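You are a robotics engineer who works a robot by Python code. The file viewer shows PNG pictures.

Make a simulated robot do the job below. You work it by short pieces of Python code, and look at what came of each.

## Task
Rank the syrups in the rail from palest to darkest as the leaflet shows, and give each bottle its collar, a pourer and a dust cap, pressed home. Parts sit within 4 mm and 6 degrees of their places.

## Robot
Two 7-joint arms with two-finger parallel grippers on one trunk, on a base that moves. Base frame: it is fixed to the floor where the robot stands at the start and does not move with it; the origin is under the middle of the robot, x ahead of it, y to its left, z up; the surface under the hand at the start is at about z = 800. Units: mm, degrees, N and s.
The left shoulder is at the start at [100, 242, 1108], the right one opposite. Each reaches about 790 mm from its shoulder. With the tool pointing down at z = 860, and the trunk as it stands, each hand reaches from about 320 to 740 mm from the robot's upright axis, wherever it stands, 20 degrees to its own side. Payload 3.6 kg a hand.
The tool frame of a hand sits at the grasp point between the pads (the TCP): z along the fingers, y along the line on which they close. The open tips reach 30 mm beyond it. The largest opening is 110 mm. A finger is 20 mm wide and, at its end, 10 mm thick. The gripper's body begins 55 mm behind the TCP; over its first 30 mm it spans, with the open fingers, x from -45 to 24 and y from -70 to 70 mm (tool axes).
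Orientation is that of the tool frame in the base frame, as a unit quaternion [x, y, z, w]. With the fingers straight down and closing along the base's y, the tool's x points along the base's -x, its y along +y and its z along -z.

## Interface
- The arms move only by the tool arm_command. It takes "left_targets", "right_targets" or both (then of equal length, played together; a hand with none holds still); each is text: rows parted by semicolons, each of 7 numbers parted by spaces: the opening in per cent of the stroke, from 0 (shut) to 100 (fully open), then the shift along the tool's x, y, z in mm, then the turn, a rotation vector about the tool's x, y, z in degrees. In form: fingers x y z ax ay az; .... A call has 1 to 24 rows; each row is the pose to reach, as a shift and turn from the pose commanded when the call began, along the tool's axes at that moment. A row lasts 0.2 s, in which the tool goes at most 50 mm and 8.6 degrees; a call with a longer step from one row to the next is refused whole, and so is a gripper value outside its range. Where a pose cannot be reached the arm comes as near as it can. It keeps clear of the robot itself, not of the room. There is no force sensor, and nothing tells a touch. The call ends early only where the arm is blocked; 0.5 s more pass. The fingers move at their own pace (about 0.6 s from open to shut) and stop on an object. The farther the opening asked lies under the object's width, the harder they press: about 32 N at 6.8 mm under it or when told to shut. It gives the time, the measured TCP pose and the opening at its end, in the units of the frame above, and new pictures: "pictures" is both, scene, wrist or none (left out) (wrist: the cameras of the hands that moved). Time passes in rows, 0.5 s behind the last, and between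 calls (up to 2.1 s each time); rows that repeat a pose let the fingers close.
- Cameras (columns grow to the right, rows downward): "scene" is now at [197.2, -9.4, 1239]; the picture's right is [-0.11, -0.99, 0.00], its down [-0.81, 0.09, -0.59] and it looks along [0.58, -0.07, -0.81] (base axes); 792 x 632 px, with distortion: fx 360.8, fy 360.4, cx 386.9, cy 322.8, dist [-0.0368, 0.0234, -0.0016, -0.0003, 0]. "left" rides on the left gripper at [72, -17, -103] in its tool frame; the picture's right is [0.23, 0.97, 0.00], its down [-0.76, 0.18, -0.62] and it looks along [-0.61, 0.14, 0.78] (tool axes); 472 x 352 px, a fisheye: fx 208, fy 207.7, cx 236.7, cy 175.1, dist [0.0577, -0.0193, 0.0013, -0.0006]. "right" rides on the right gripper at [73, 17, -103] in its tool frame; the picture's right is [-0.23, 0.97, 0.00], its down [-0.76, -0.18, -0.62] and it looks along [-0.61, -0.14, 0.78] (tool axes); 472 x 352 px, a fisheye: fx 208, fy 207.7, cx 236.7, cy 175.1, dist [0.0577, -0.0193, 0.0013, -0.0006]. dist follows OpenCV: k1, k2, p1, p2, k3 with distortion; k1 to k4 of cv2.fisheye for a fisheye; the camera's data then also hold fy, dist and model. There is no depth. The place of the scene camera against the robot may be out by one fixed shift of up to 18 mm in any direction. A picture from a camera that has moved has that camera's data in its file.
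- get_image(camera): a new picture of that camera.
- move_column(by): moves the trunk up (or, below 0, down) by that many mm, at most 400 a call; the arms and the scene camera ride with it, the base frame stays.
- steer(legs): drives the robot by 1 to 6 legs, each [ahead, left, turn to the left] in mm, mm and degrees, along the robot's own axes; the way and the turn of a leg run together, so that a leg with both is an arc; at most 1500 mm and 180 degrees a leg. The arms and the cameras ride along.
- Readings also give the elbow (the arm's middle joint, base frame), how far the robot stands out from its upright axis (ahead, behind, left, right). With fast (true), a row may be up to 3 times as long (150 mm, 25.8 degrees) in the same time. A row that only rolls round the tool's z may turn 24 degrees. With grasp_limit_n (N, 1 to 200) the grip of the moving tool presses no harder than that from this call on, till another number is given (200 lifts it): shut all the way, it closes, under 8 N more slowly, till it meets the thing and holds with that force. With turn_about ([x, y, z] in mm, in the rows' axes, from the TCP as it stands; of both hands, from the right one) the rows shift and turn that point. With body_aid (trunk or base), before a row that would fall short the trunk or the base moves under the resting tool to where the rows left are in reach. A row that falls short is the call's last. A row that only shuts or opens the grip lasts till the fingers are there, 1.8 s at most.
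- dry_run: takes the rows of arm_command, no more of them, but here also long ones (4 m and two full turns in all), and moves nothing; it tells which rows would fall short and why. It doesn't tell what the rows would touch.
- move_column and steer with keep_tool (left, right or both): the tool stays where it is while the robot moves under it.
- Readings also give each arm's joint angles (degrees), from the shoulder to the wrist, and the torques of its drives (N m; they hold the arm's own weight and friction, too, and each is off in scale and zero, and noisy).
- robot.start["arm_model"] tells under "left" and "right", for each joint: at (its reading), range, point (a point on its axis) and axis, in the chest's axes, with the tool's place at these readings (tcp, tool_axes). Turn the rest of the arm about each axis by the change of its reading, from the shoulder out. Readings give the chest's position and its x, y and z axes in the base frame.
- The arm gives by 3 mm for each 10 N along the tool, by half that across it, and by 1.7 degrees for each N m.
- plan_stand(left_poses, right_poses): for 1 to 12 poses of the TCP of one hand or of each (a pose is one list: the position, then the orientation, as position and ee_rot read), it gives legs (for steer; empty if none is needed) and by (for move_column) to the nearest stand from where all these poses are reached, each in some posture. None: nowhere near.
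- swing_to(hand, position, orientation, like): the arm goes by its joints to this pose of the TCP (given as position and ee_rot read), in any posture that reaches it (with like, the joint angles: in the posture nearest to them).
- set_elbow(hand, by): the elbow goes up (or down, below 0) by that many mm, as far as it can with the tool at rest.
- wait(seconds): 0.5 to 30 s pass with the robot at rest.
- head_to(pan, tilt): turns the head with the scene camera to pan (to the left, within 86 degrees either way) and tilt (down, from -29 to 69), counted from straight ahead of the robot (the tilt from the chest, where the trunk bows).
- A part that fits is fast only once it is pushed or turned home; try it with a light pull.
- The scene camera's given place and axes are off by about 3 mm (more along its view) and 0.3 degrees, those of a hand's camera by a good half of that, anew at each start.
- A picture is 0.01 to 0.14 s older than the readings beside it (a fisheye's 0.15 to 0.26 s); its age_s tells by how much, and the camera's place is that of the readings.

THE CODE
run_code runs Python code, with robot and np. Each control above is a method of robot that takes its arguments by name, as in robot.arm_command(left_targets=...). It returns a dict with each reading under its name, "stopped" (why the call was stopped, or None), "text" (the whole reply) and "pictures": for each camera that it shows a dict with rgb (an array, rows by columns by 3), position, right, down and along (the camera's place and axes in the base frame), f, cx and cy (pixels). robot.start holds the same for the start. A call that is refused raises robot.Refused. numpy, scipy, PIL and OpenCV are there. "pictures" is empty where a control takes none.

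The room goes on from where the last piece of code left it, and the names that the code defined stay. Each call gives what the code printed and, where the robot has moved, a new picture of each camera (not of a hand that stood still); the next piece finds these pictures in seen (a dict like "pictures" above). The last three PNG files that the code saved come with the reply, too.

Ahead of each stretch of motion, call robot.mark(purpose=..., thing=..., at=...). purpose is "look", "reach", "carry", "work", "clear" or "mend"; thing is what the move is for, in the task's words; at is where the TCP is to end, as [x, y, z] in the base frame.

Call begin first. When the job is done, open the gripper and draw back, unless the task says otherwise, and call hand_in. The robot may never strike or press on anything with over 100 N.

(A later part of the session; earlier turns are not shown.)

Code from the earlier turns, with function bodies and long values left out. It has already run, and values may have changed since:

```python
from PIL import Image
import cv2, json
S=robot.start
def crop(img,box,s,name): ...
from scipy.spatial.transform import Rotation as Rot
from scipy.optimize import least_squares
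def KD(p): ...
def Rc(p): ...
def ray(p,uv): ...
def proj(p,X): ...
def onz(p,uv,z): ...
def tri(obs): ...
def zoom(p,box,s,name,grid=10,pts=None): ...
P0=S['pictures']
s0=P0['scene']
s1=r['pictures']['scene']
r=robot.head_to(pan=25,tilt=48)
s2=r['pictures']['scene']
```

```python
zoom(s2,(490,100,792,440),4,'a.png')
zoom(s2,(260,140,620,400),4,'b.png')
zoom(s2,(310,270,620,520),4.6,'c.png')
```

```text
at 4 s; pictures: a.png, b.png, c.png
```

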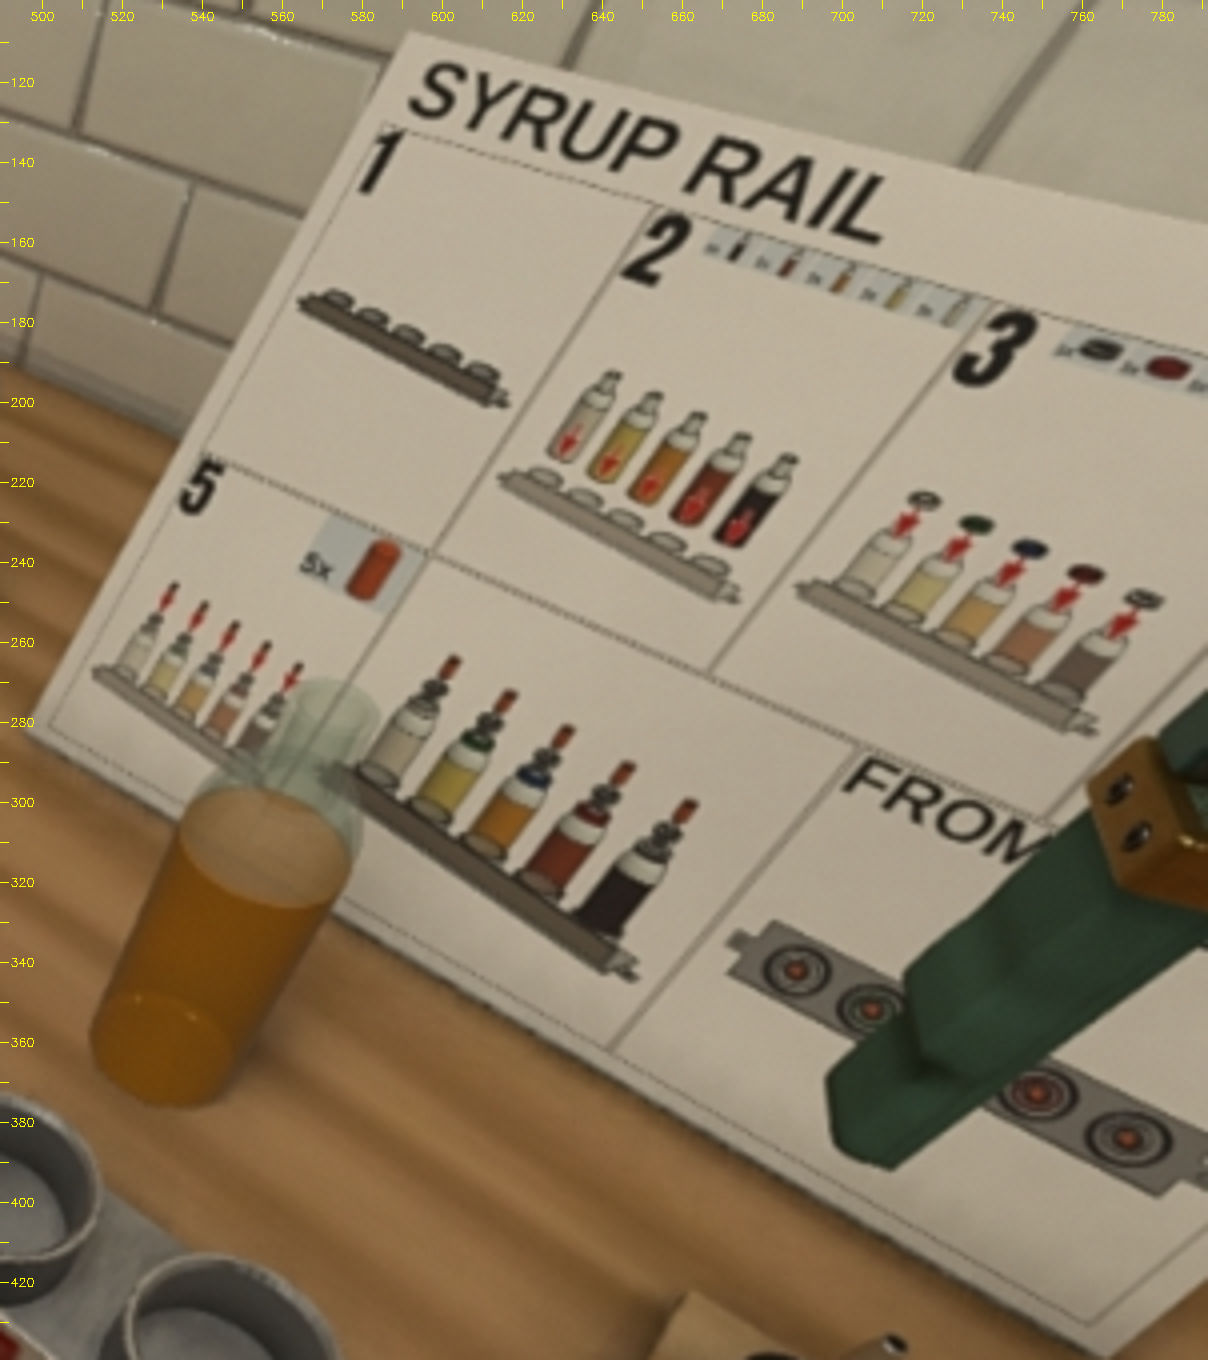

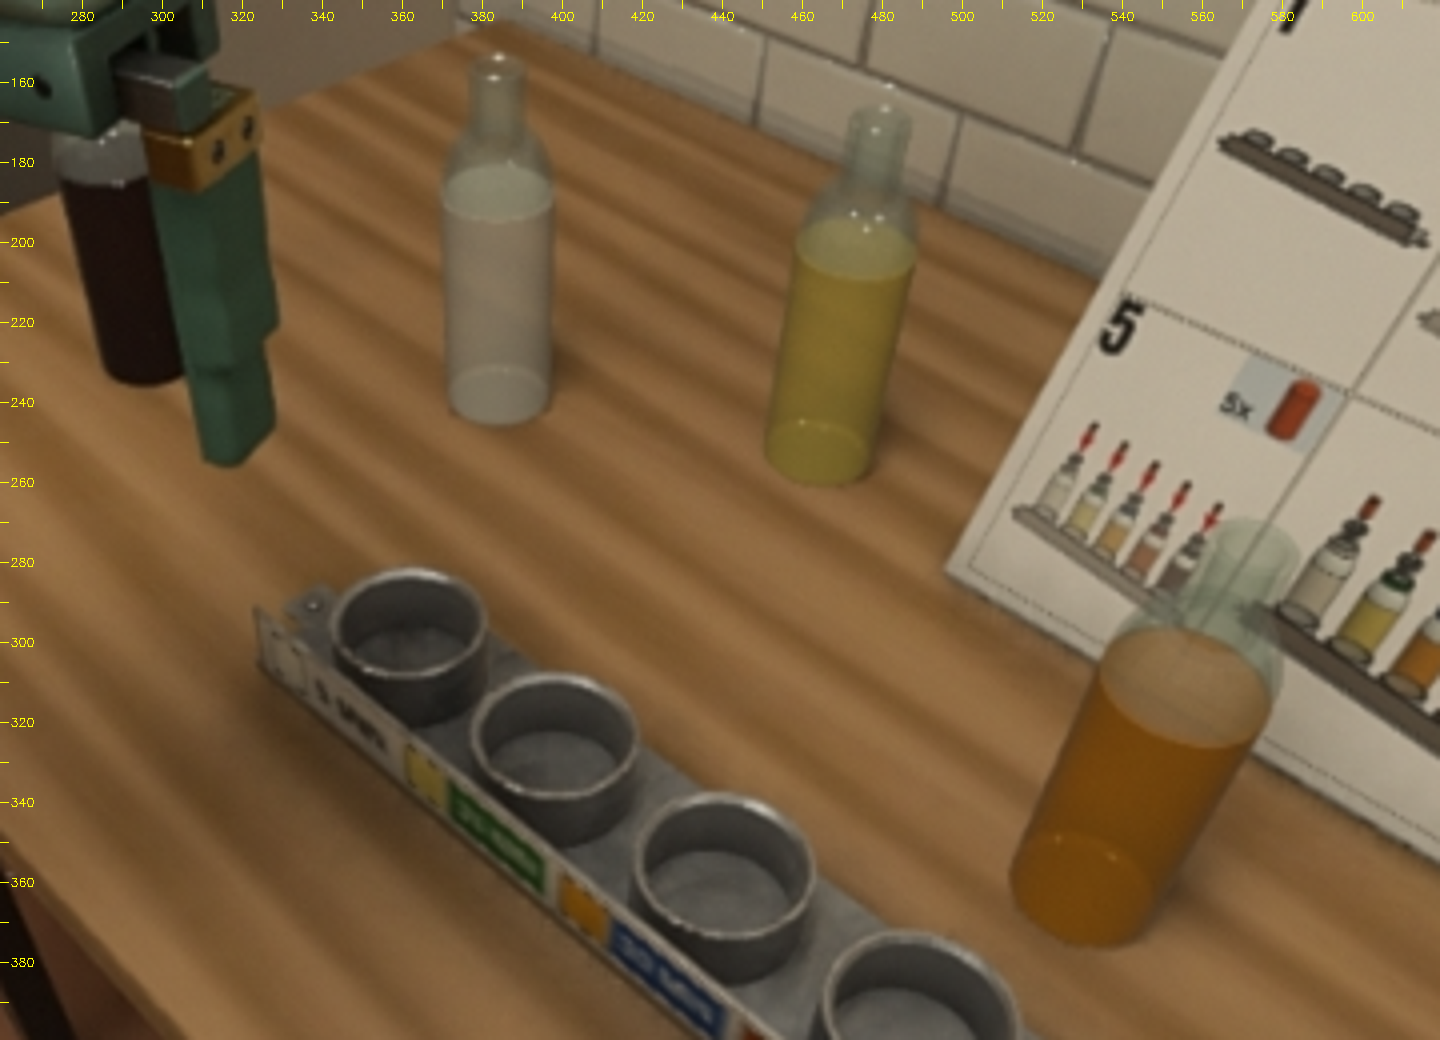

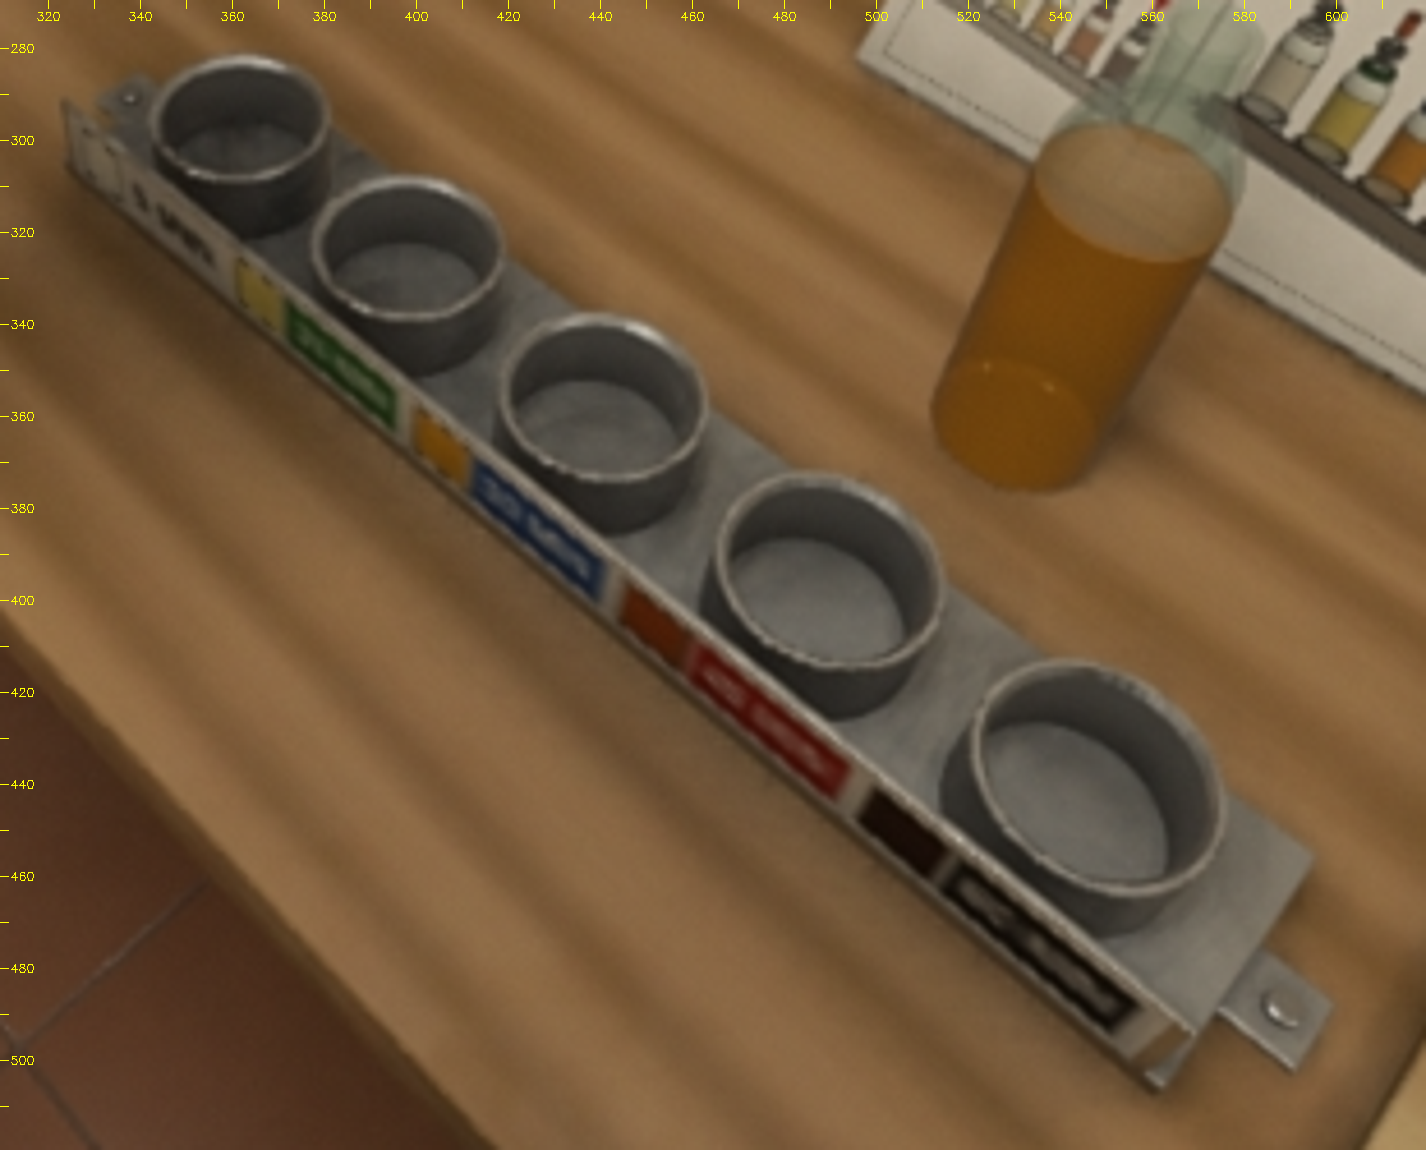

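```python
R0=P0['right'];L0=P0['left']
def U(q,o,s): return np.array([o[0]+(q[0]+.5)/s-.5,o[1]+(q[1]+.5)/s-.5])
cams=dict(s0=s0,s1=s1,s2=s2,R0=R0,L0=L0)
OB={}
def add(n,c,q,o,s): OB.setdefault(n,[]).append((c,U(q,o,s)))
for i,(a,b,c) in enumerate(zip([(250,65),(428,99),(611,134),(801,171),(999,208)],[(718,439),(593,427),(474,417),(368,408),(275,403)],[(613,611),(736,550),(846,496),(945,446),(1034,402)])):
    add(f'tip{i}','s0',a,(450,270),4);add(f'tip{i}','R0',b,(0,0),3.2);add(f'tip{i}','s1',c,(0,230),2.8)
add('tip0','s2',(895,1343),(490,100),4)
add('rivR','s0',(1357,486),(110,250),4);add('rivL','s0',(160,212),(110,250),4)
add('rivR','s2',(1280,1007),(310,270),4.6);add('rivL','s2',(131,98),(310,270),4.6)
add('rivR','s1',(597,978),(0,230),2.8);add('rivR','R0',(863,203),(0,0),3.2)
add('rivR','L0',(148,171),(0,0),3.2);add('rivL','L0',(760,495),(0,0),3.2)
for n,a,b,c in [('white',(265,359),(689,248),(756,777)),('red',(480,380),(548,256),(885,678)),('blue',(307,598),(671,76),(874,912)),('black',(562,692),(515,50),(1038,821)),('green',(792,570),(380,168),(1090,642))]:
    add(n,'s0',a,(450,270),4);add(n,'R0',b,(0,0),3.2);add(n,'s1',c,(0,230),2.8)
for i,(a,b,c) in enumerate([((547,492),(515,166),(953,714)),((736,381),(401,274),(999,569)),((840,393),(351,281),(1045,535)),((773,749),(408,32),(1136,753)),((960,786),(322,46),(1213,690))]):
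    add(f'cap{i}','s0',a,(450,270),4);add(f'cap{i}','R0',b,(0,0),3.2);add(f'cap{i}','s1',c,(0,230),2.8)
for i,(a,b,c,d) in enumerate([((268,186),(241,118),(665,479),None),((474,236),(408,247),None,(1352,366)),((696,286),(604,396),(406,338),(1266,329)),((928,338),(829,570),(285,273),(1151,285)),((1172,394),(1098,777),(181,218),(1006,243))]):
    add(f'cup{i}','s0',a,(110,250),4);add(f'cup{i}','s2',b,(310,270),4.6)
    if c: add(f'cup{i}','L0',c,(0,0),3.2)
    if d: add(f'cup{i}','R0',d,(0,0),3.2)
add('bc','s0',(133,93),(450,270),4);add('bc','R0',(768,452),(0,0),3.2);add('bc','s1',(571,667),(0,230),2.8);add('bc','s2',(690,1293),(490,100),4);add('bc','L0',(98,342),(0,0),3.2)
add('lf','s0',(995,1012),(300,20),4);add('lf','R0',(593,533),(0,0),3.2);add('lf','s1',(712,493),(0,230),2.8);add('lf','L0',(25,373),(0,0),3.2)
def adj(p,dw=(0,0,0),dc=(0,0,0),rv=(0,0,0)):
    q=dict(p); M=Rc(p); q['position']=np.array(p['position'])+np.array(dw)+M@np.array(dc)
    M=M@Rot.from_rotvec(np.radians(rv)).as_matrix(); q['right'],q['down'],q['along']=M.T; return q
names=list(OB)
X0=np.array([tri([(cams[c],uv) for c,uv in OB[n]])[0] for n in names])
def getc(x):
    return {k:(adj(v,x[0:3],x[3:6],x[6:9]) if k[0]=='s' else adj(v,(0,0,0),x[9:12],x[12:15]) if k[0]=='R' else adj(v,(0,0,0),x[15:18],x[18:21])) for k,v in cams.items()}
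sig=np.array([10]*3+[2,2,3]+[.25]*3+([1.2]*3+[.15]*3)*2)
def res(x):
    C=getc(x); X=x[21:].reshape(-1,3); o=[x[:21]/sig]
    for n,P in zip(names,X):
        for c,uv in OB[n]: o.append((proj(C[c],P)-uv)/.4)
    return np.concatenate(o)
f=least_squares(res,np.r_[np.zeros(21),X0.ravel()],loss='soft_l1')
print(f.x[:21].reshape(-1,3)); C=getc(f.x); PT=dict(zip(names,f.x[21:].reshape(-1,3)))
for n in names: print(n,PT[n],[(c,np.round(proj(C[c],PT[n])-uv,1).tolist()) for c,uv in OB[n]])
```

```text
[[ 7.8  -0.56  1.78]
 [ 0.34 -0.54  2.05]
 [-0.14  0.02  0.01]
 [-0.04  0.03 -0.53]
 [ 0.29 -0.01 -0.03]
 [-0.06 -0.12  0.48]
 [-0.07 -0.    0.15]]
tip0 [ 504.56 -212.32  880.24] [('s0', [0.1, 0.1]), ('R0', [-0.1, 0.0]), ('s1', [-0.0, 0.2]), ('s2', [0.0, -0.2])]
tip1 [ 485.09 -267.28  878.5 ] [('s0', [0.0, -0.0]), ('R0', [0.0, 0.0]), ('s1', [0.0, 0.0])]
tip2 [ 464.59 -322.01  877.6 ] [('s0', [0.1, 0.0]), ('R0', [0.4, -0.1]), ('s1', [0.1, -0.2])]
tip3 [ 442.83 -375.56  878.35] [('s0', [0.1, -0.1]), ('R0', [0.1, 0.0]), ('s1', [0.1, 0.2])]
tip4 [ 421.54 -429.16  878.79] [('s0', [0.0, -0.1]), ('R0', [0.1, -0.1]), ('s1', [0.1, -0.0])]
rivR [ 427.1  -121.07  804.59] [('s0', [0.6, 0.3]), ('s2', [0.5, -0.1]), ('s1', [-0.1, 0.3]), ('R0', [0.2, 0.2]), ('L0', [0.3, 0.1])]
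rivL [594.29 315.86 807.71] [('s0', [-0.0, 0.3]), ('s2', [-0.1, -0.0]), ('L0', [-0.3, 0.5])]
white [ 427.5  -210.12  818.23] [('s0', [-0.3, 0.1]), ('R0', [-0.1, -0.2]), ('s1', [-0.0, -0.4])]
red [ 411.45 -280.07  817.53] [('s0', [-0.3, 0.1]), ('R0', [-0.0, -0.2]), ('s1', [0.0, -0.6])]
blue [ 344.57 -196.16  818.67] [('s0', [-0.3, 0.3]), ('R0', [-0.0, -0.1]), ('s1', [-0.1, -0.7])]
black [ 308.36 -262.38  817.31] [('s0', [-0.1, 0.1]), ('R0', [0.0, -0.1]), ('s1', [0.0, -0.3])]
green [ 335.95 -350.57  817.04] [('s0', [-0.0, -0.0]), ('R0', [-0.0, -0.0]), ('s1', [0.0, 0.0])]
cap0 [ 363.36 -274.64  834.53] [('s0', [0.2, -0.0]), ('R0', [0.0, 0.1]), ('s1', [-0.1, 0.2])]
cap1 [ 392.06 -350.81  836.77] [('s0', [0.2, -0.0]), ('R0', [0.2, 0.1]), ('s1', [-0.0, 0.1])]
cap2 [ 384.32 -382.27  836.09] [('s0', [-0.0, -0.0]), ('R0', [-0.4, 0.1]), ('s1', [-0.1, 0.3])]
cap3 [ 282.14 -302.36  836.37] [('s0', [-0.1, -0.2]), ('R0', [-0.2, -0.0]), ('s1', [0.1, 0.1])]
cap4 [ 266.78 -347.26  836.71] [('s0', [0.1, 0.0]), ('R0', [-0.3, 0.1]), ('s1', [-0.2, 0.3])]
cup0 [573.79 255.08 840.09] [('s0', [0.1, 0.1]), ('s2', [-0.1, -0.2]), ('L0', [0.0, -0.1])]
cup1 [544.13 177.64 837.71] [('s0', [0.2, -0.2]), ('s2', [-0.3, 0.0]), ('R0', [0.0, -0.1])]
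cup2 [513.17  97.93 838.22] [('s0', [-0.0, -0.5]), ('s2', [-0.1, 0.1]), ('L0', [-0.0, -0.1]), ('R0', [-0.2, -0.1])]
cup3 [482.05  19.18 837.87] [('s0', [0.0, -0.0]), ('s2', [0.1, 0.3]), ('L0', [0.1, -0.1]), ('R0', [0.3, 0.4])]
cup4 [450.98 -59.89 837.78] [('s0', [0.6, -0.1]), ('s2', [-0.2, 0.0]), ('L0', [0.0, -0.1]), ('R0', [0.2, 0.1])]
bc [ 554.28 -201.62  808.8 ] [('s0', [0.0, 0.3]), ('R0', [-1.3, -0.1]), ('s1', [-0.1, 0.2]), ('s2', [-0.0, -0.3]), ('L0', [-0.4, 0.6])]
lf [ 586.75 -322.39  807.38] [('s0', [-0.0, -0.0]), ('R0', [0.2, -0.2]), ('s1', [0.0, -0.6]), ('L0', [0.1, -0.3])]
at 4 s; pictures: none, as the robot has not moved
```

```python
CAL=f.x[:21].copy()
def sc(p): return adj(p,CAL[0:3],CAL[3:6],CAL[6:9])
B={}
b0={'clear':[('s0',U((646,494),(0,90),3.6)),('s2',U((499,395),(260,140),4)),('R0',U((1377,577),(0,0),3.2))],
'yel':[('s0',U((974,443),(0,90),3.6)),('s2',U((819,454),(260,140),4))],
'org':[('s0',U((1323,723),(0,90),3.6)),('s2',U((1080,889),(260,140),4)),('L0',U((275,397),(0,0),3.2))]}
for n,o in b0.items():
    print(n,tri([(C[c],uv) for c,uv in o]),[onz(C[c],uv,802) for c,uv in o])
t0={'clear':[('s0',U((456,163),(0,90),3.6)),('s2',U((498,71),(260,140),4)),('R0',U((1470,712),(0,0),3.2))],
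'yel':[('s0',U((873,112),(0,90),3.6)),('s2',U((881,121),(260,140),4))],
'org':[('s0',U((1311,390),(0,90),3.6)),('s2',U((1254,550),(260,140),4))]}
for n,o in t0.items():
    print(n,'top',tri([(C[c],uv) for c,uv in o]))
print('red',onz(C['s1'],U((946,263),(0,230),2.8),802),onz(C['s0'],(688,248),802),onz(C['R0'],U((325,622),(0,0),3.2),802))
print('dark',onz(C['s2'],U((146,358),(260,140),4),802))
zoom(s0,(660,135,792,275),8,'a.png')
zoom(s2,(500,255,610,385),8,'b.png')
zoom(s1,(300,240,370,340),10,'c.png')
```

```text
clear (array([762.54, 303.37, 818.53]), [array([-0.3, -0.6]), array([ 0.3, -1.1]), array([-0.4, -1.1])]) [array([782.58, 314.7 , 802.  ]), array([780.  , 312.36, 802.  ]), array([787.46, 330.72, 802.  ])]
yel (array([778.7 , 140.85, 820.49]), [array([-0. ,  0.2]), array([ 0.1, -0.2])]) [array([804.58, 147.58, 802.  ]), array([802.83, 145.27, 802.  ])]
org (array([581.04, -22.32, 808.19]), [array([ 0.2, -0.1]), array([-0.3, -0.1]), array([ 0. , -0.1])]) [array([586.23, -22.08, 802.  ]), array([586.25, -23.58, 802.  ]), array([584.94, -27.27, 802.  ])]
clear top (array([785.77, 315.02, 969.34]), [array([0.8, 1.1]), array([-0.2, -0.1]), array([0.2, 0.5])])
yel top (array([802.18, 146.17, 974.02]), [array([0. , 0.4]), array([ 0.2, -0.3])])
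org top (array([594.84, -25.82, 966.39]), [array([-0. ,  0.4]), array([ 0.2, -0.4])])
red [ 620.55 -591.69  802.  ] [ 621.26 -598.84  802.  ] [ 618.94 -591.71  802.  ]
dark [730.28 500.58 802.  ]
at 4 s; pictures: a.png, b.png, c.png
```

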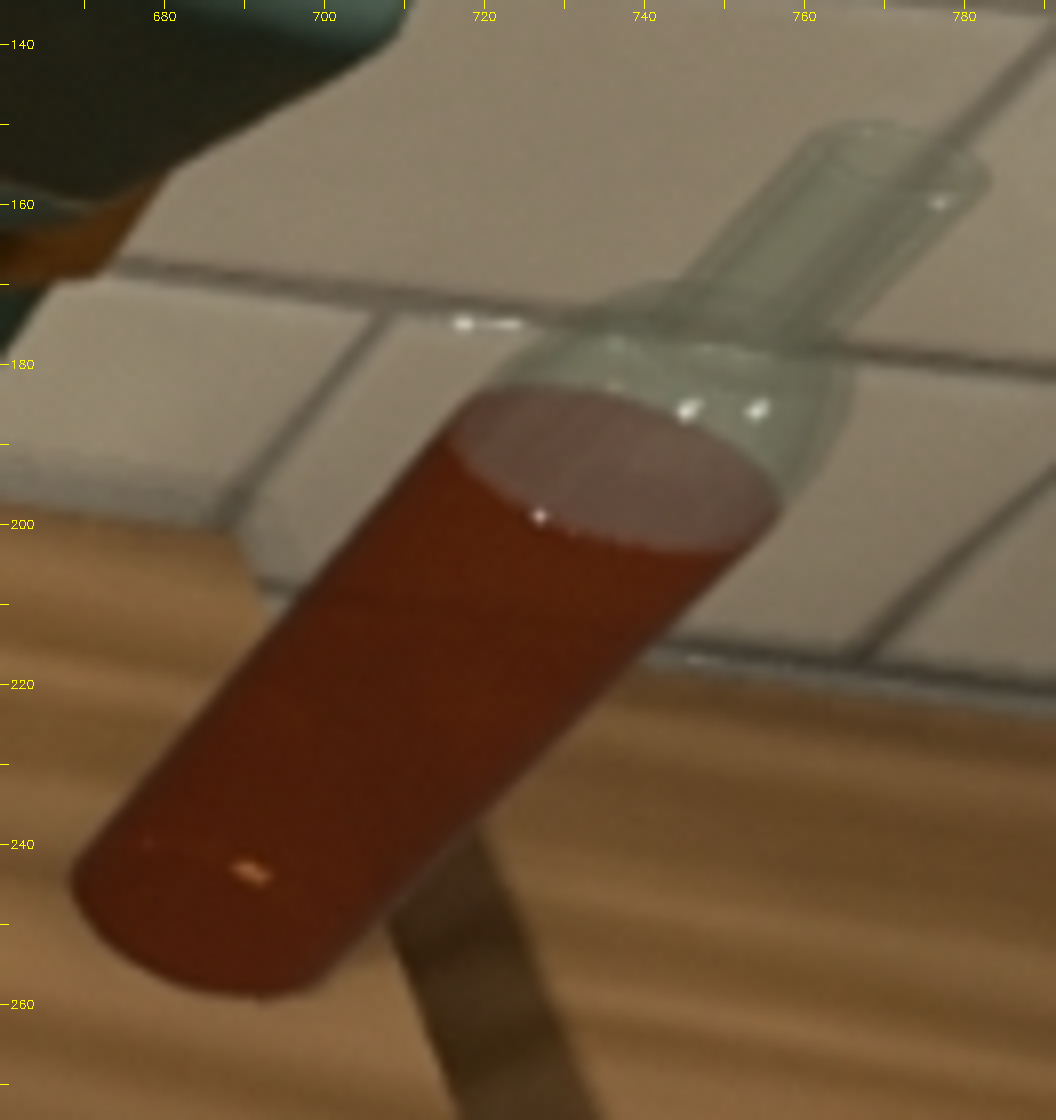

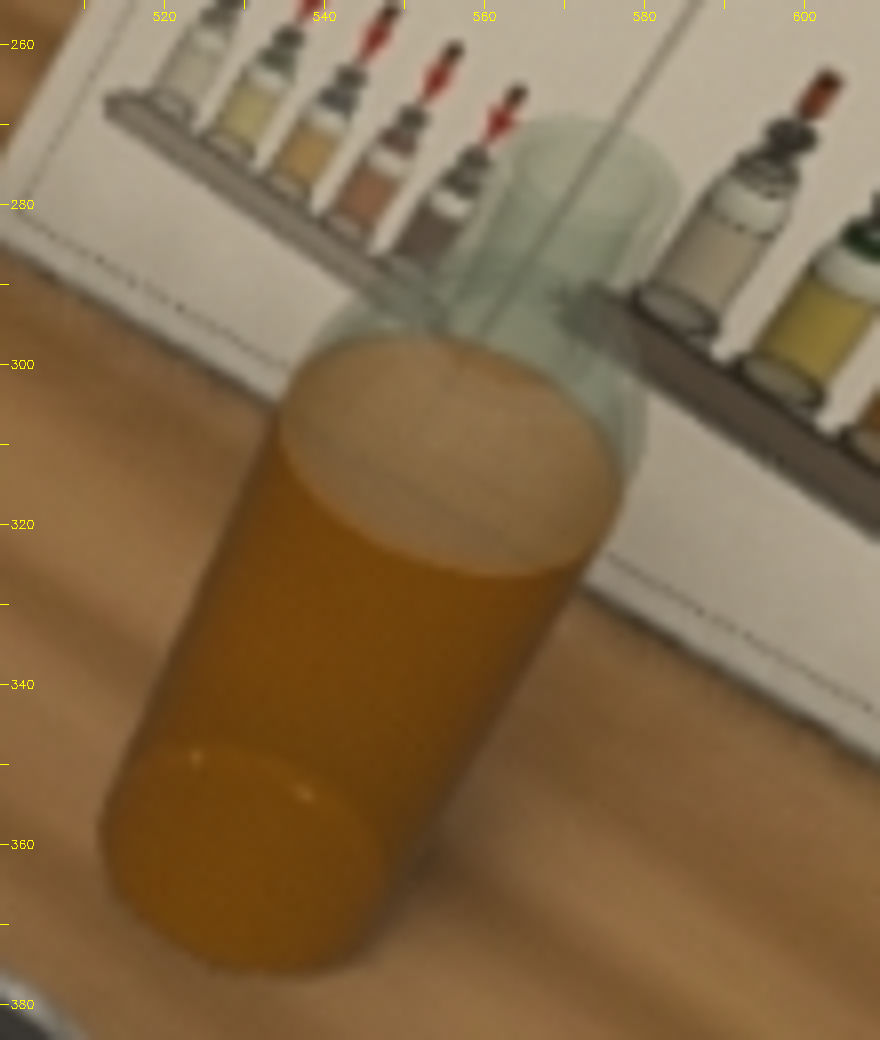

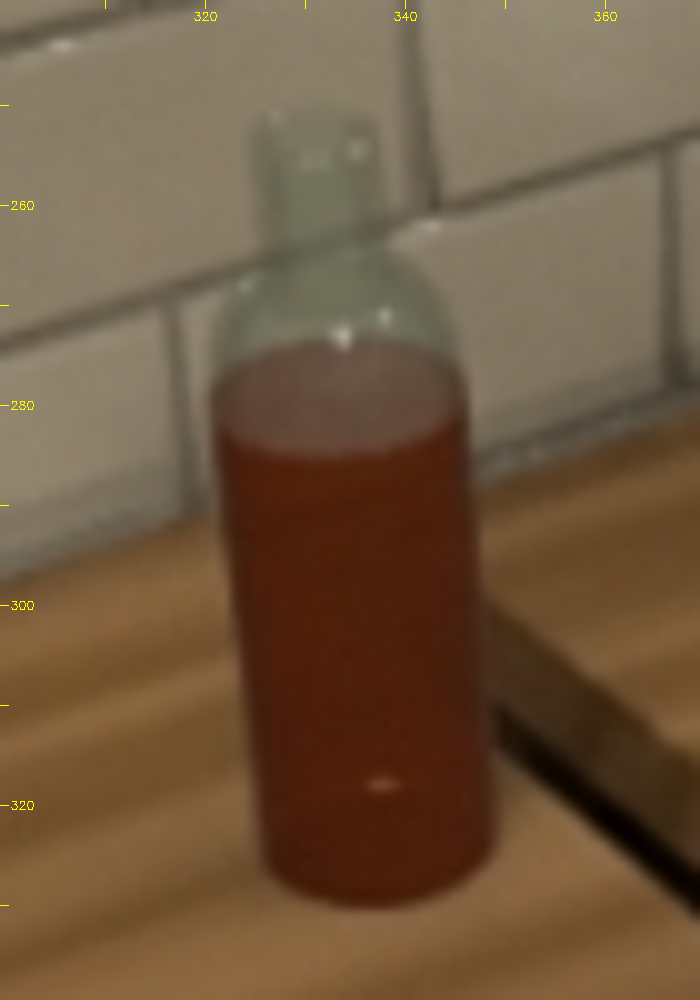

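```python
def circ(c,z,r,n=48):
    a=np.linspace(0,2*np.pi,n,endpoint=False); return np.c_[c[0]+r*np.cos(a),c[1]+r*np.sin(a),np.full(n,z)]
# points on circles: (bottle, cam, circle, pixel)
E=[]
def ad(b,c,k,qs,o,s):
    for q in qs: E.append((b,c,k,U(q,o,s)))
ad('red','s0','liq',[(447,436),(500,392),(600,393),(700,425),(777,500),(730,549),(620,542),(520,505)],(660,135),8)
ad('red','s0','bot',[(71,885),(100,937),(170,981),(260,998),(315,984)],(660,135),8)
ad('red','s0','top',[(808,140),(860,120),(930,131),(990,178)],(660,135),8)
ad('red','s1','liq',[(215,410),(260,449),(330,457),(420,440),(466,388),(420,348),(350,338),(260,356)],(300,240),10)
ad('red','s1','bot',[(262,860),(300,896),(370,908),(450,891),(495,845)],(300,240),10)
ad('red','s1','top',[(252,132),(310,104),(376,122)],(300,240),10)
ad('org','s2','liq',[(281,415),(320,355),(410,335),(520,362),(600,430),(621,500),(580,560),(500,575),(400,553),(320,499)],(500,255),8)
ad('org','s2','bot',[(99,835),(120,900),(200,960),(290,977),(360,950)],(500,255),8)
ad('org','s2','top',[(500,155),(560,116),(630,130),(680,190)],(500,255),8)
ad('org','s0','liq',[(1246,525),(1275,488),(1320,478),(1365,494),(1382,530),(1355,564),(1310,571),(1265,556)],(0,90),3.6)
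ad('org','s0','bot',[(1266,730),(1290,758),(1330,767),(1370,754),(1384,725)],(0,90),3.6)
ad('org','s0','top',[(1281,388),(1310,365),(1344,390)],(0,90),3.6)
ad('org','L0','liq',[(147,470),(160,455),(190,462),(213,495),(200,526),(165,510)],(0,0),3.2)
ad('org','L0','bot',[(255,370),(275,365),(300,382),(307,410)],(0,0),3.2)
ad('clear','s0','liq',[(470,307),(490,275),(540,260),(590,278),(575,310),(520,328)],(0,90),3.6)
ad('clear','s0','bot',[(598,515),(635,529),(680,518),(702,487)],(0,90),3.6)
ad('clear','s2','liq',[(443,192),(470,168),(520,167),(551,192),(525,217),(475,217)],(260,140),4)
ad('clear','s2','bot',[(448,402),(470,419),(500,425),(535,416),(551,397)],(260,140),4)
ad('clear','s2','top',[(471,72),(498,54),(525,72)],(260,140),4)
ad('yel','s0','liq',[(857,248),(880,220),(925,212),(970,236),(950,265),(900,273)],(0,90),3.6)
ad('yel','s0','bot',[(926,455),(965,474),(1005,466),(1026,440)],(0,90),3.6)
ad('yel','s2','liq',[(797,245),(820,223),(870,221),(915,255),(890,277),(835,276)],(260,140),4)
ad('yel','s2','bot',[(765,452),(785,477),(825,487),(865,474)],(260,140),4)
ad('yel','s2','top',[(850,117),(880,103),(911,124)],(260,140),4)
ad('dark','s2','bot',[(103,365),(120,380),(147,385),(178,379)],(260,140),4)
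ad('dark','s2','liq',[(60,163),(80,181),(110,185),(138,178)],(260,140),4)
ad('dark','L0','bot',[(901,672),(915,655),(940,650),(960,660)],(0,0),3.2)
BN=['clear','yel','org','red','dark']
def rb(x):
    z=dict(bot=x[10],liq=x[11],top=x[12]); r=dict(bot=x[13],liq=x[14],top=x[15]); o=[]
    for b,c,k,uv in E:
        i=BN.index(b); P=onz(C[c],uv,z[k]); o.append(np.hypot(*(P[:2]-x[2*i:2*i+2]))-r[k])
    return np.r_[o,(x[10]-801)/1.]
g=least_squares(rb,[783,315,803,146,586,-23,620,-594,730,500,801,915,975,27,26,13],loss='soft_l1')
print(g.x, np.std(g.fun)); BP={b:g.x[2*i:2*i+2] for i,b in enumerate(BN)}
def bot_pts(c,z0=800): return np.vstack([circ(c,z0+g.x[10]-800,g.x[13]),circ(c,z0+g.x[11]-800,g.x[14]),circ(c,z0+g.x[12]-800,g.x[15]),circ(c,z0+145,g.x[15]),circ(c,z0+125,g.x[13])])
zoom(s0,(660,135,792,275),8,'a.png',pts=proj(C['s0'],bot_pts(BP['red'])))
zoom(s2,(260,140,620,400),4,'b.png',pts=proj(C['s2'],np.vstack([bot_pts(BP[b]) for b in BN if b!='red'])))
zoom(s1,(300,240,370,340),10,'c.png',pts=proj(C['s1'],bot_pts(BP['red'])))
```

```text
[ 781.55  312.93  804.19  146.56  586.82  -24.12  620.32 -592.16  733.91  496.95  801.66  914.56  973.46   26.62   26.23   12.7 ] 0.9832507976106536
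at 4 s; pictures: a.png, b.png, c.png
```

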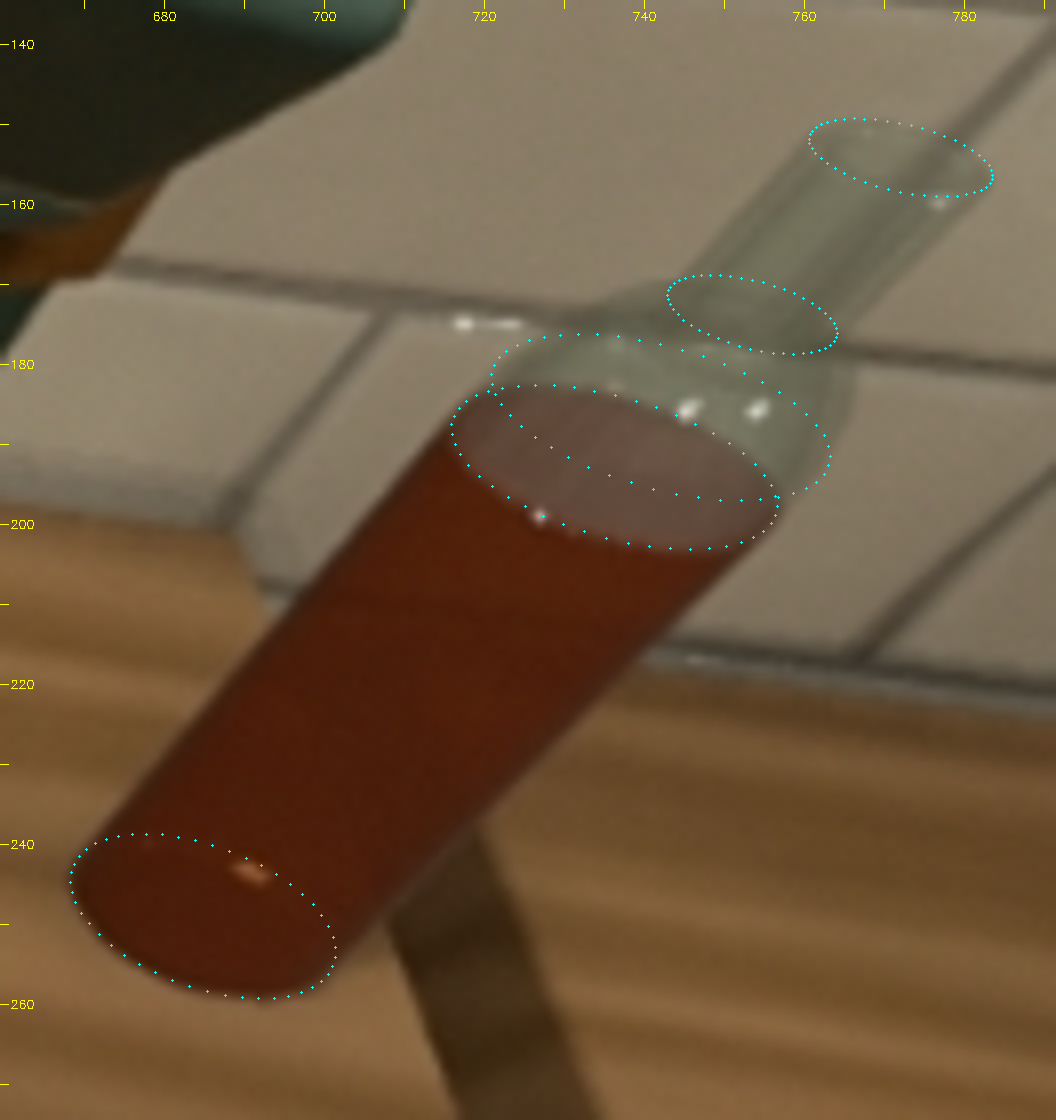

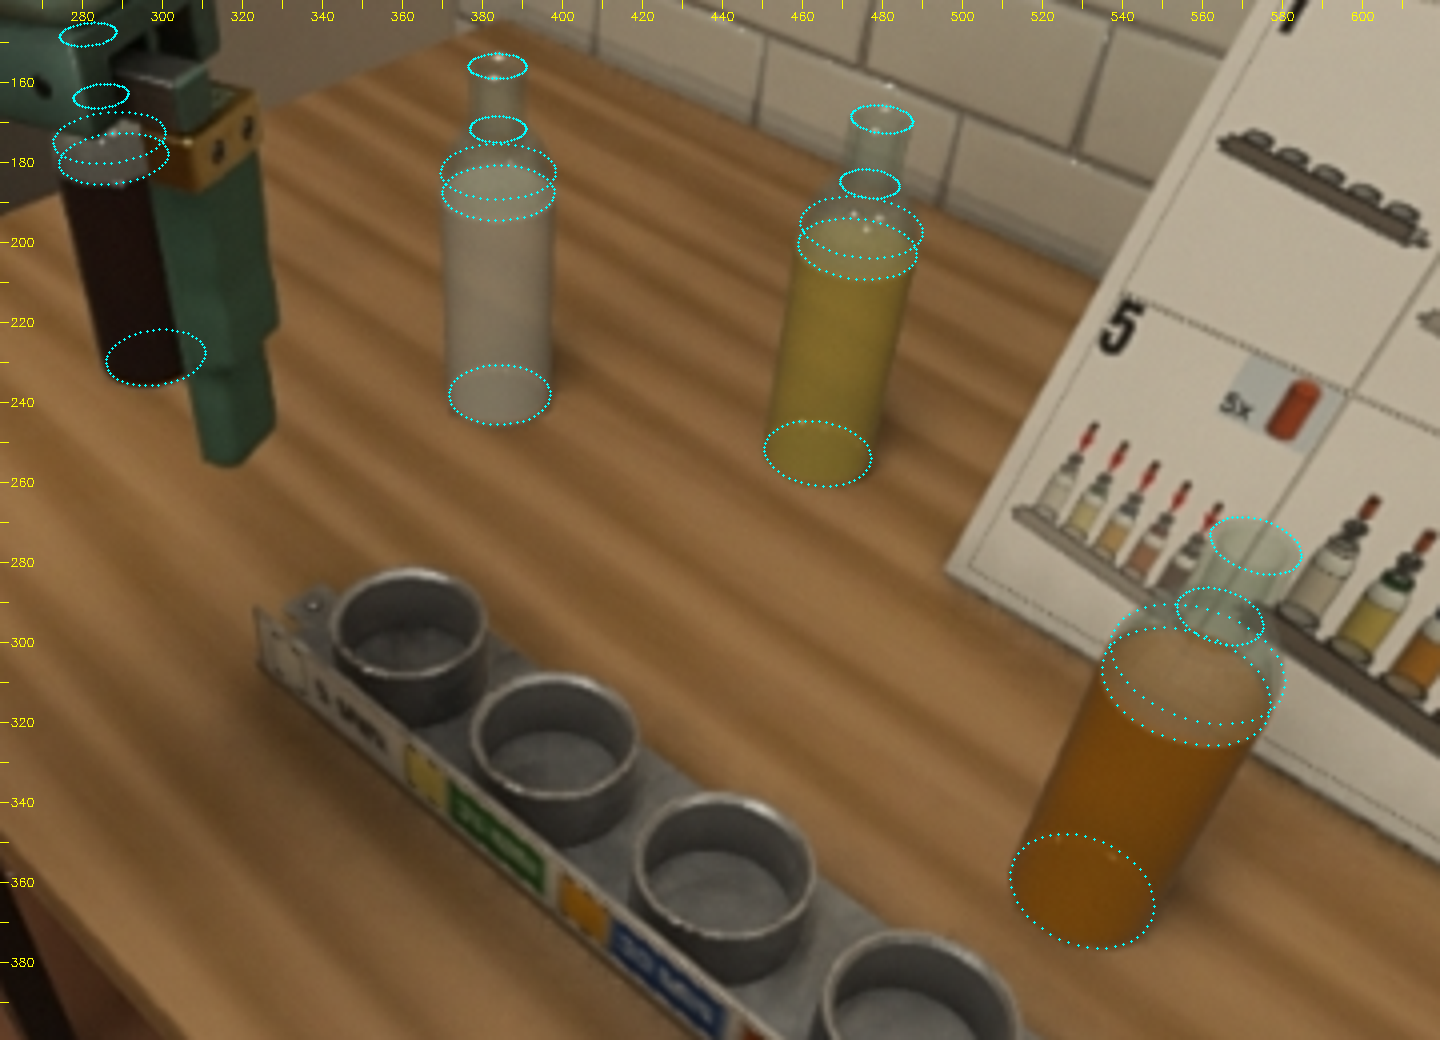

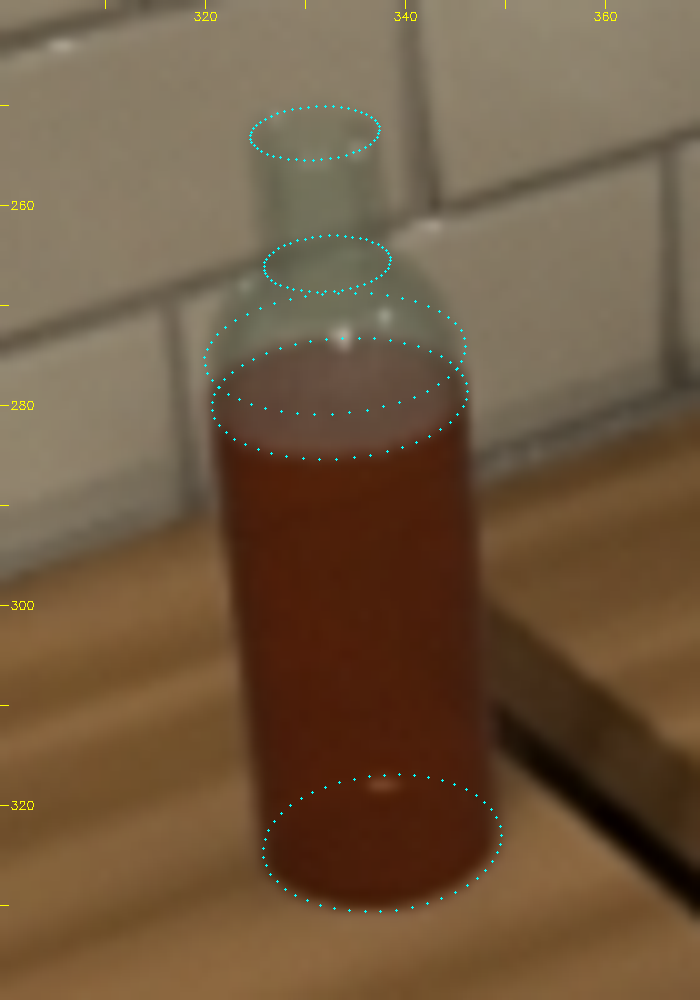

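```python
AM=S['arm_model']
def fk_chest(h,q):
    m=AM[h]; R=np.eye(3); t=np.zeros(3); pts=[]
    for i in range(7):
        a=np.array(m['axis'][i]); a=a/np.linalg.norm(a); p=np.array(m['point'][i])
        pts.append(R@p+t)
        Ri=Rot.from_rotvec(a*np.radians(q[i]-m['at'][i])).as_matrix()
        t=t+R@(p-Ri@p); R=R@Ri
    return R@np.array(m['tcp'])+t, R@np.array(m['tool_axes']).T, np.array(pts)
CH0=(np.array(S['chest position']),np.array(S['chest axes']).T)
def fk(h,q,ch=CH0):
    p,R,pts=fk_chest(h,q); return ch[0]+ch[1]@p, ch[1]@R, ch[0]+pts@ch[1].T
print(fk('right',S['right_joint angles'])[:2], fk('right',S['right_joint angles'])[2][3])
def TR(yaw,tilt=0):
    return (Rot.from_euler('z',yaw,degrees=True)*Rot.from_euler('y',-tilt,degrees=True)).as_matrix()@np.diag([-1.,1,-1])
def ik(h,p,R,q0,ch=CH0,w=0.02):
    lo,hi=np.array(AM[h]['range']).T
    def r(q):
        a,b,_=fk(h,q,ch)
        return np.r_[a-p,np.degrees(Rot.from_matrix(b@R.T).as_rotvec())*3,w*(q-q0),0.05*np.maximum(0,20-np.minimum(q-lo,hi-q))]
    s=least_squares(r,np.clip(q0,lo+.1,hi-.1),bounds=(lo,hi))
    return s.x,np.linalg.norm(s.fun[:6])
cupxy=np.array([PT[f'cup{i}'][:2] for i in range(5)])
uu=np.linalg.svd(cupxy-cupxy.mean(0))[2][0]; uu=uu*np.sign(uu[1]); nn=np.array([uu[1],-uu[0]])
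print('rail dir',np.degrees(np.arctan2(nn[1],nn[0])))
def NU(p): return np.array([np.dot(p[:2],nn),np.dot(p[:2],uu)])
def XY(n,u,z=None): 
    a=n*nn+u*uu; return a if z is None else np.r_[a,z]
for k,v in {**PT,**BP}.items(): print(k,NU(v))
print('leaf top',tri([(C['s0'],U((85,35),(300,20),4)),(C['s2'],U((408,32),(490,100),4))]))
for n,uv in dict(back1=(135,122),back2=(790,225),e1=(0,380),e2=(792,615),leafL=(313,231)).items(): print(n,NU(onz(C['s0'],uv,800)))
for i,q in enumerate([(181,374),(356,413),(538,452),(725,494),(917,537)]): 
    X=tri([(C['s0'],U(q,(450,270),4)),(C['R0'],U([(745,231),(629,217),(514,211),(409,209),(321,212)][i],(0,0),3.2))])[0]; PT[f'peg{i}']=X; print('peg',X,NU(X))
for z in (200,300,400): print('base',z,onz(C['s0'],(410,580),z))
print('legs',tri([(C['s0'],(165,458)),(C['s2'],(277,412))]), onz(C['s2'],(277,412),0),onz(C['s0'],(165,458),0),onz(C['s0'],(526,562),0),onz(C['s0'],(573,580),0))
for pts,c,o,s in [([(1082,395),(1172,320),(1263,395),(1172,468)],'s0',(110,250),4),([(1073,395),(1172,309),(1273,395),(1172,478)],'s0',(110,250),4)]:
    print([np.hypot(*(onz(C[c],U(q,o,s),838)[:2]-cupxy[4])) for q in pts])
```

```text
(array([ 442.37, -178.71, 1050.24]), array([[-1., -0., -0.],
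       [-0.,  1., -0.],
       [ 0., -0., -1.]])) [ 326.7  -439.73 1193.47]
rail dir -21.3199762576132
tip0 [547.22 -14.35]
tip1 [549.07 -72.62]
tip2 [ 549.88 -131.06]
tip3 [ 549.07 -188.85]
tip4 [ 548.73 -246.53]
rivR [441.89  42.5 ]
rivL [438.78 510.32]
white [474.64 -40.31]
red [ 793.16 -326.1 ]
blue [392.31 -57.46]
black [ 382.65 -132.31]
green [ 440.42 -204.43]
cap0 [ 438.35 -123.73]
cap1 [ 492.77 -184.26]
cap2 [ 497.   -216.38]
cap3 [ 372.76 -179.09]
cap4 [ 374.78 -226.5 ]
cup0 [441.78 446.24]
cup1 [442.31 363.32]
cup2 [442.44 277.81]
cup3 [442.09 193.13]
cup4 [441.89 108.18]
bc [589.65  13.7 ]
lf [663.8 -87. ]
clear [614.29 575.66]
yel [695.87 428.92]
org [555.43 190.88]
dark [503.   729.78]
leaf top (array([ 885.1 ,   11.91, 1062.54]), [array([-0. ,  0.4]), array([ 0.2, -0.3])])
back1 [947.34 928.84]
back2 [ 913.23 -528.62]
e1 [274.01 628.86]
e2 [ 270.74 -309.25]
leafL [668.84 331.15]
peg [ 426.53 -181.58  816.02] [463.36 -14.08]
peg [ 404.87 -234.48  817.19] [462.41 -71.24]
peg [ 384.18 -289.35  816.54] [ 463.09 -129.87]
peg [ 362.72 -343.48  816.39] [ 462.78 -188.1 ]
peg [ 342.26 -396.73  815.06] [ 463.08 -245.15]
base 200 [196.39 -64.73 200.  ]
base 300 [197.37 -59.51 300.  ]
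base 400 [198.35 -54.3  400.  ]
legs (array([628.5 , 708.03, -23.32]), [array([ 0. , -0.7]), array([-0.3,  0.6])]) [623.27 696.3    0.  ] [618.19 694.18   0.  ] [ 197.55 -415.16    0.  ] [ 140.81 -532.95    0.  ]
[np.float64(30.171312507307544), np.float64(29.134087521094884), np.float64(28.907588654518705), np.float64(27.7347343255732)]
[np.float64(33.106371637279295), np.float64(33.685721979647504), np.float64(32.17348352417706), np.float64(31.30239192795434)]
at 4 s; pictures: none, as the robot has not moved
```

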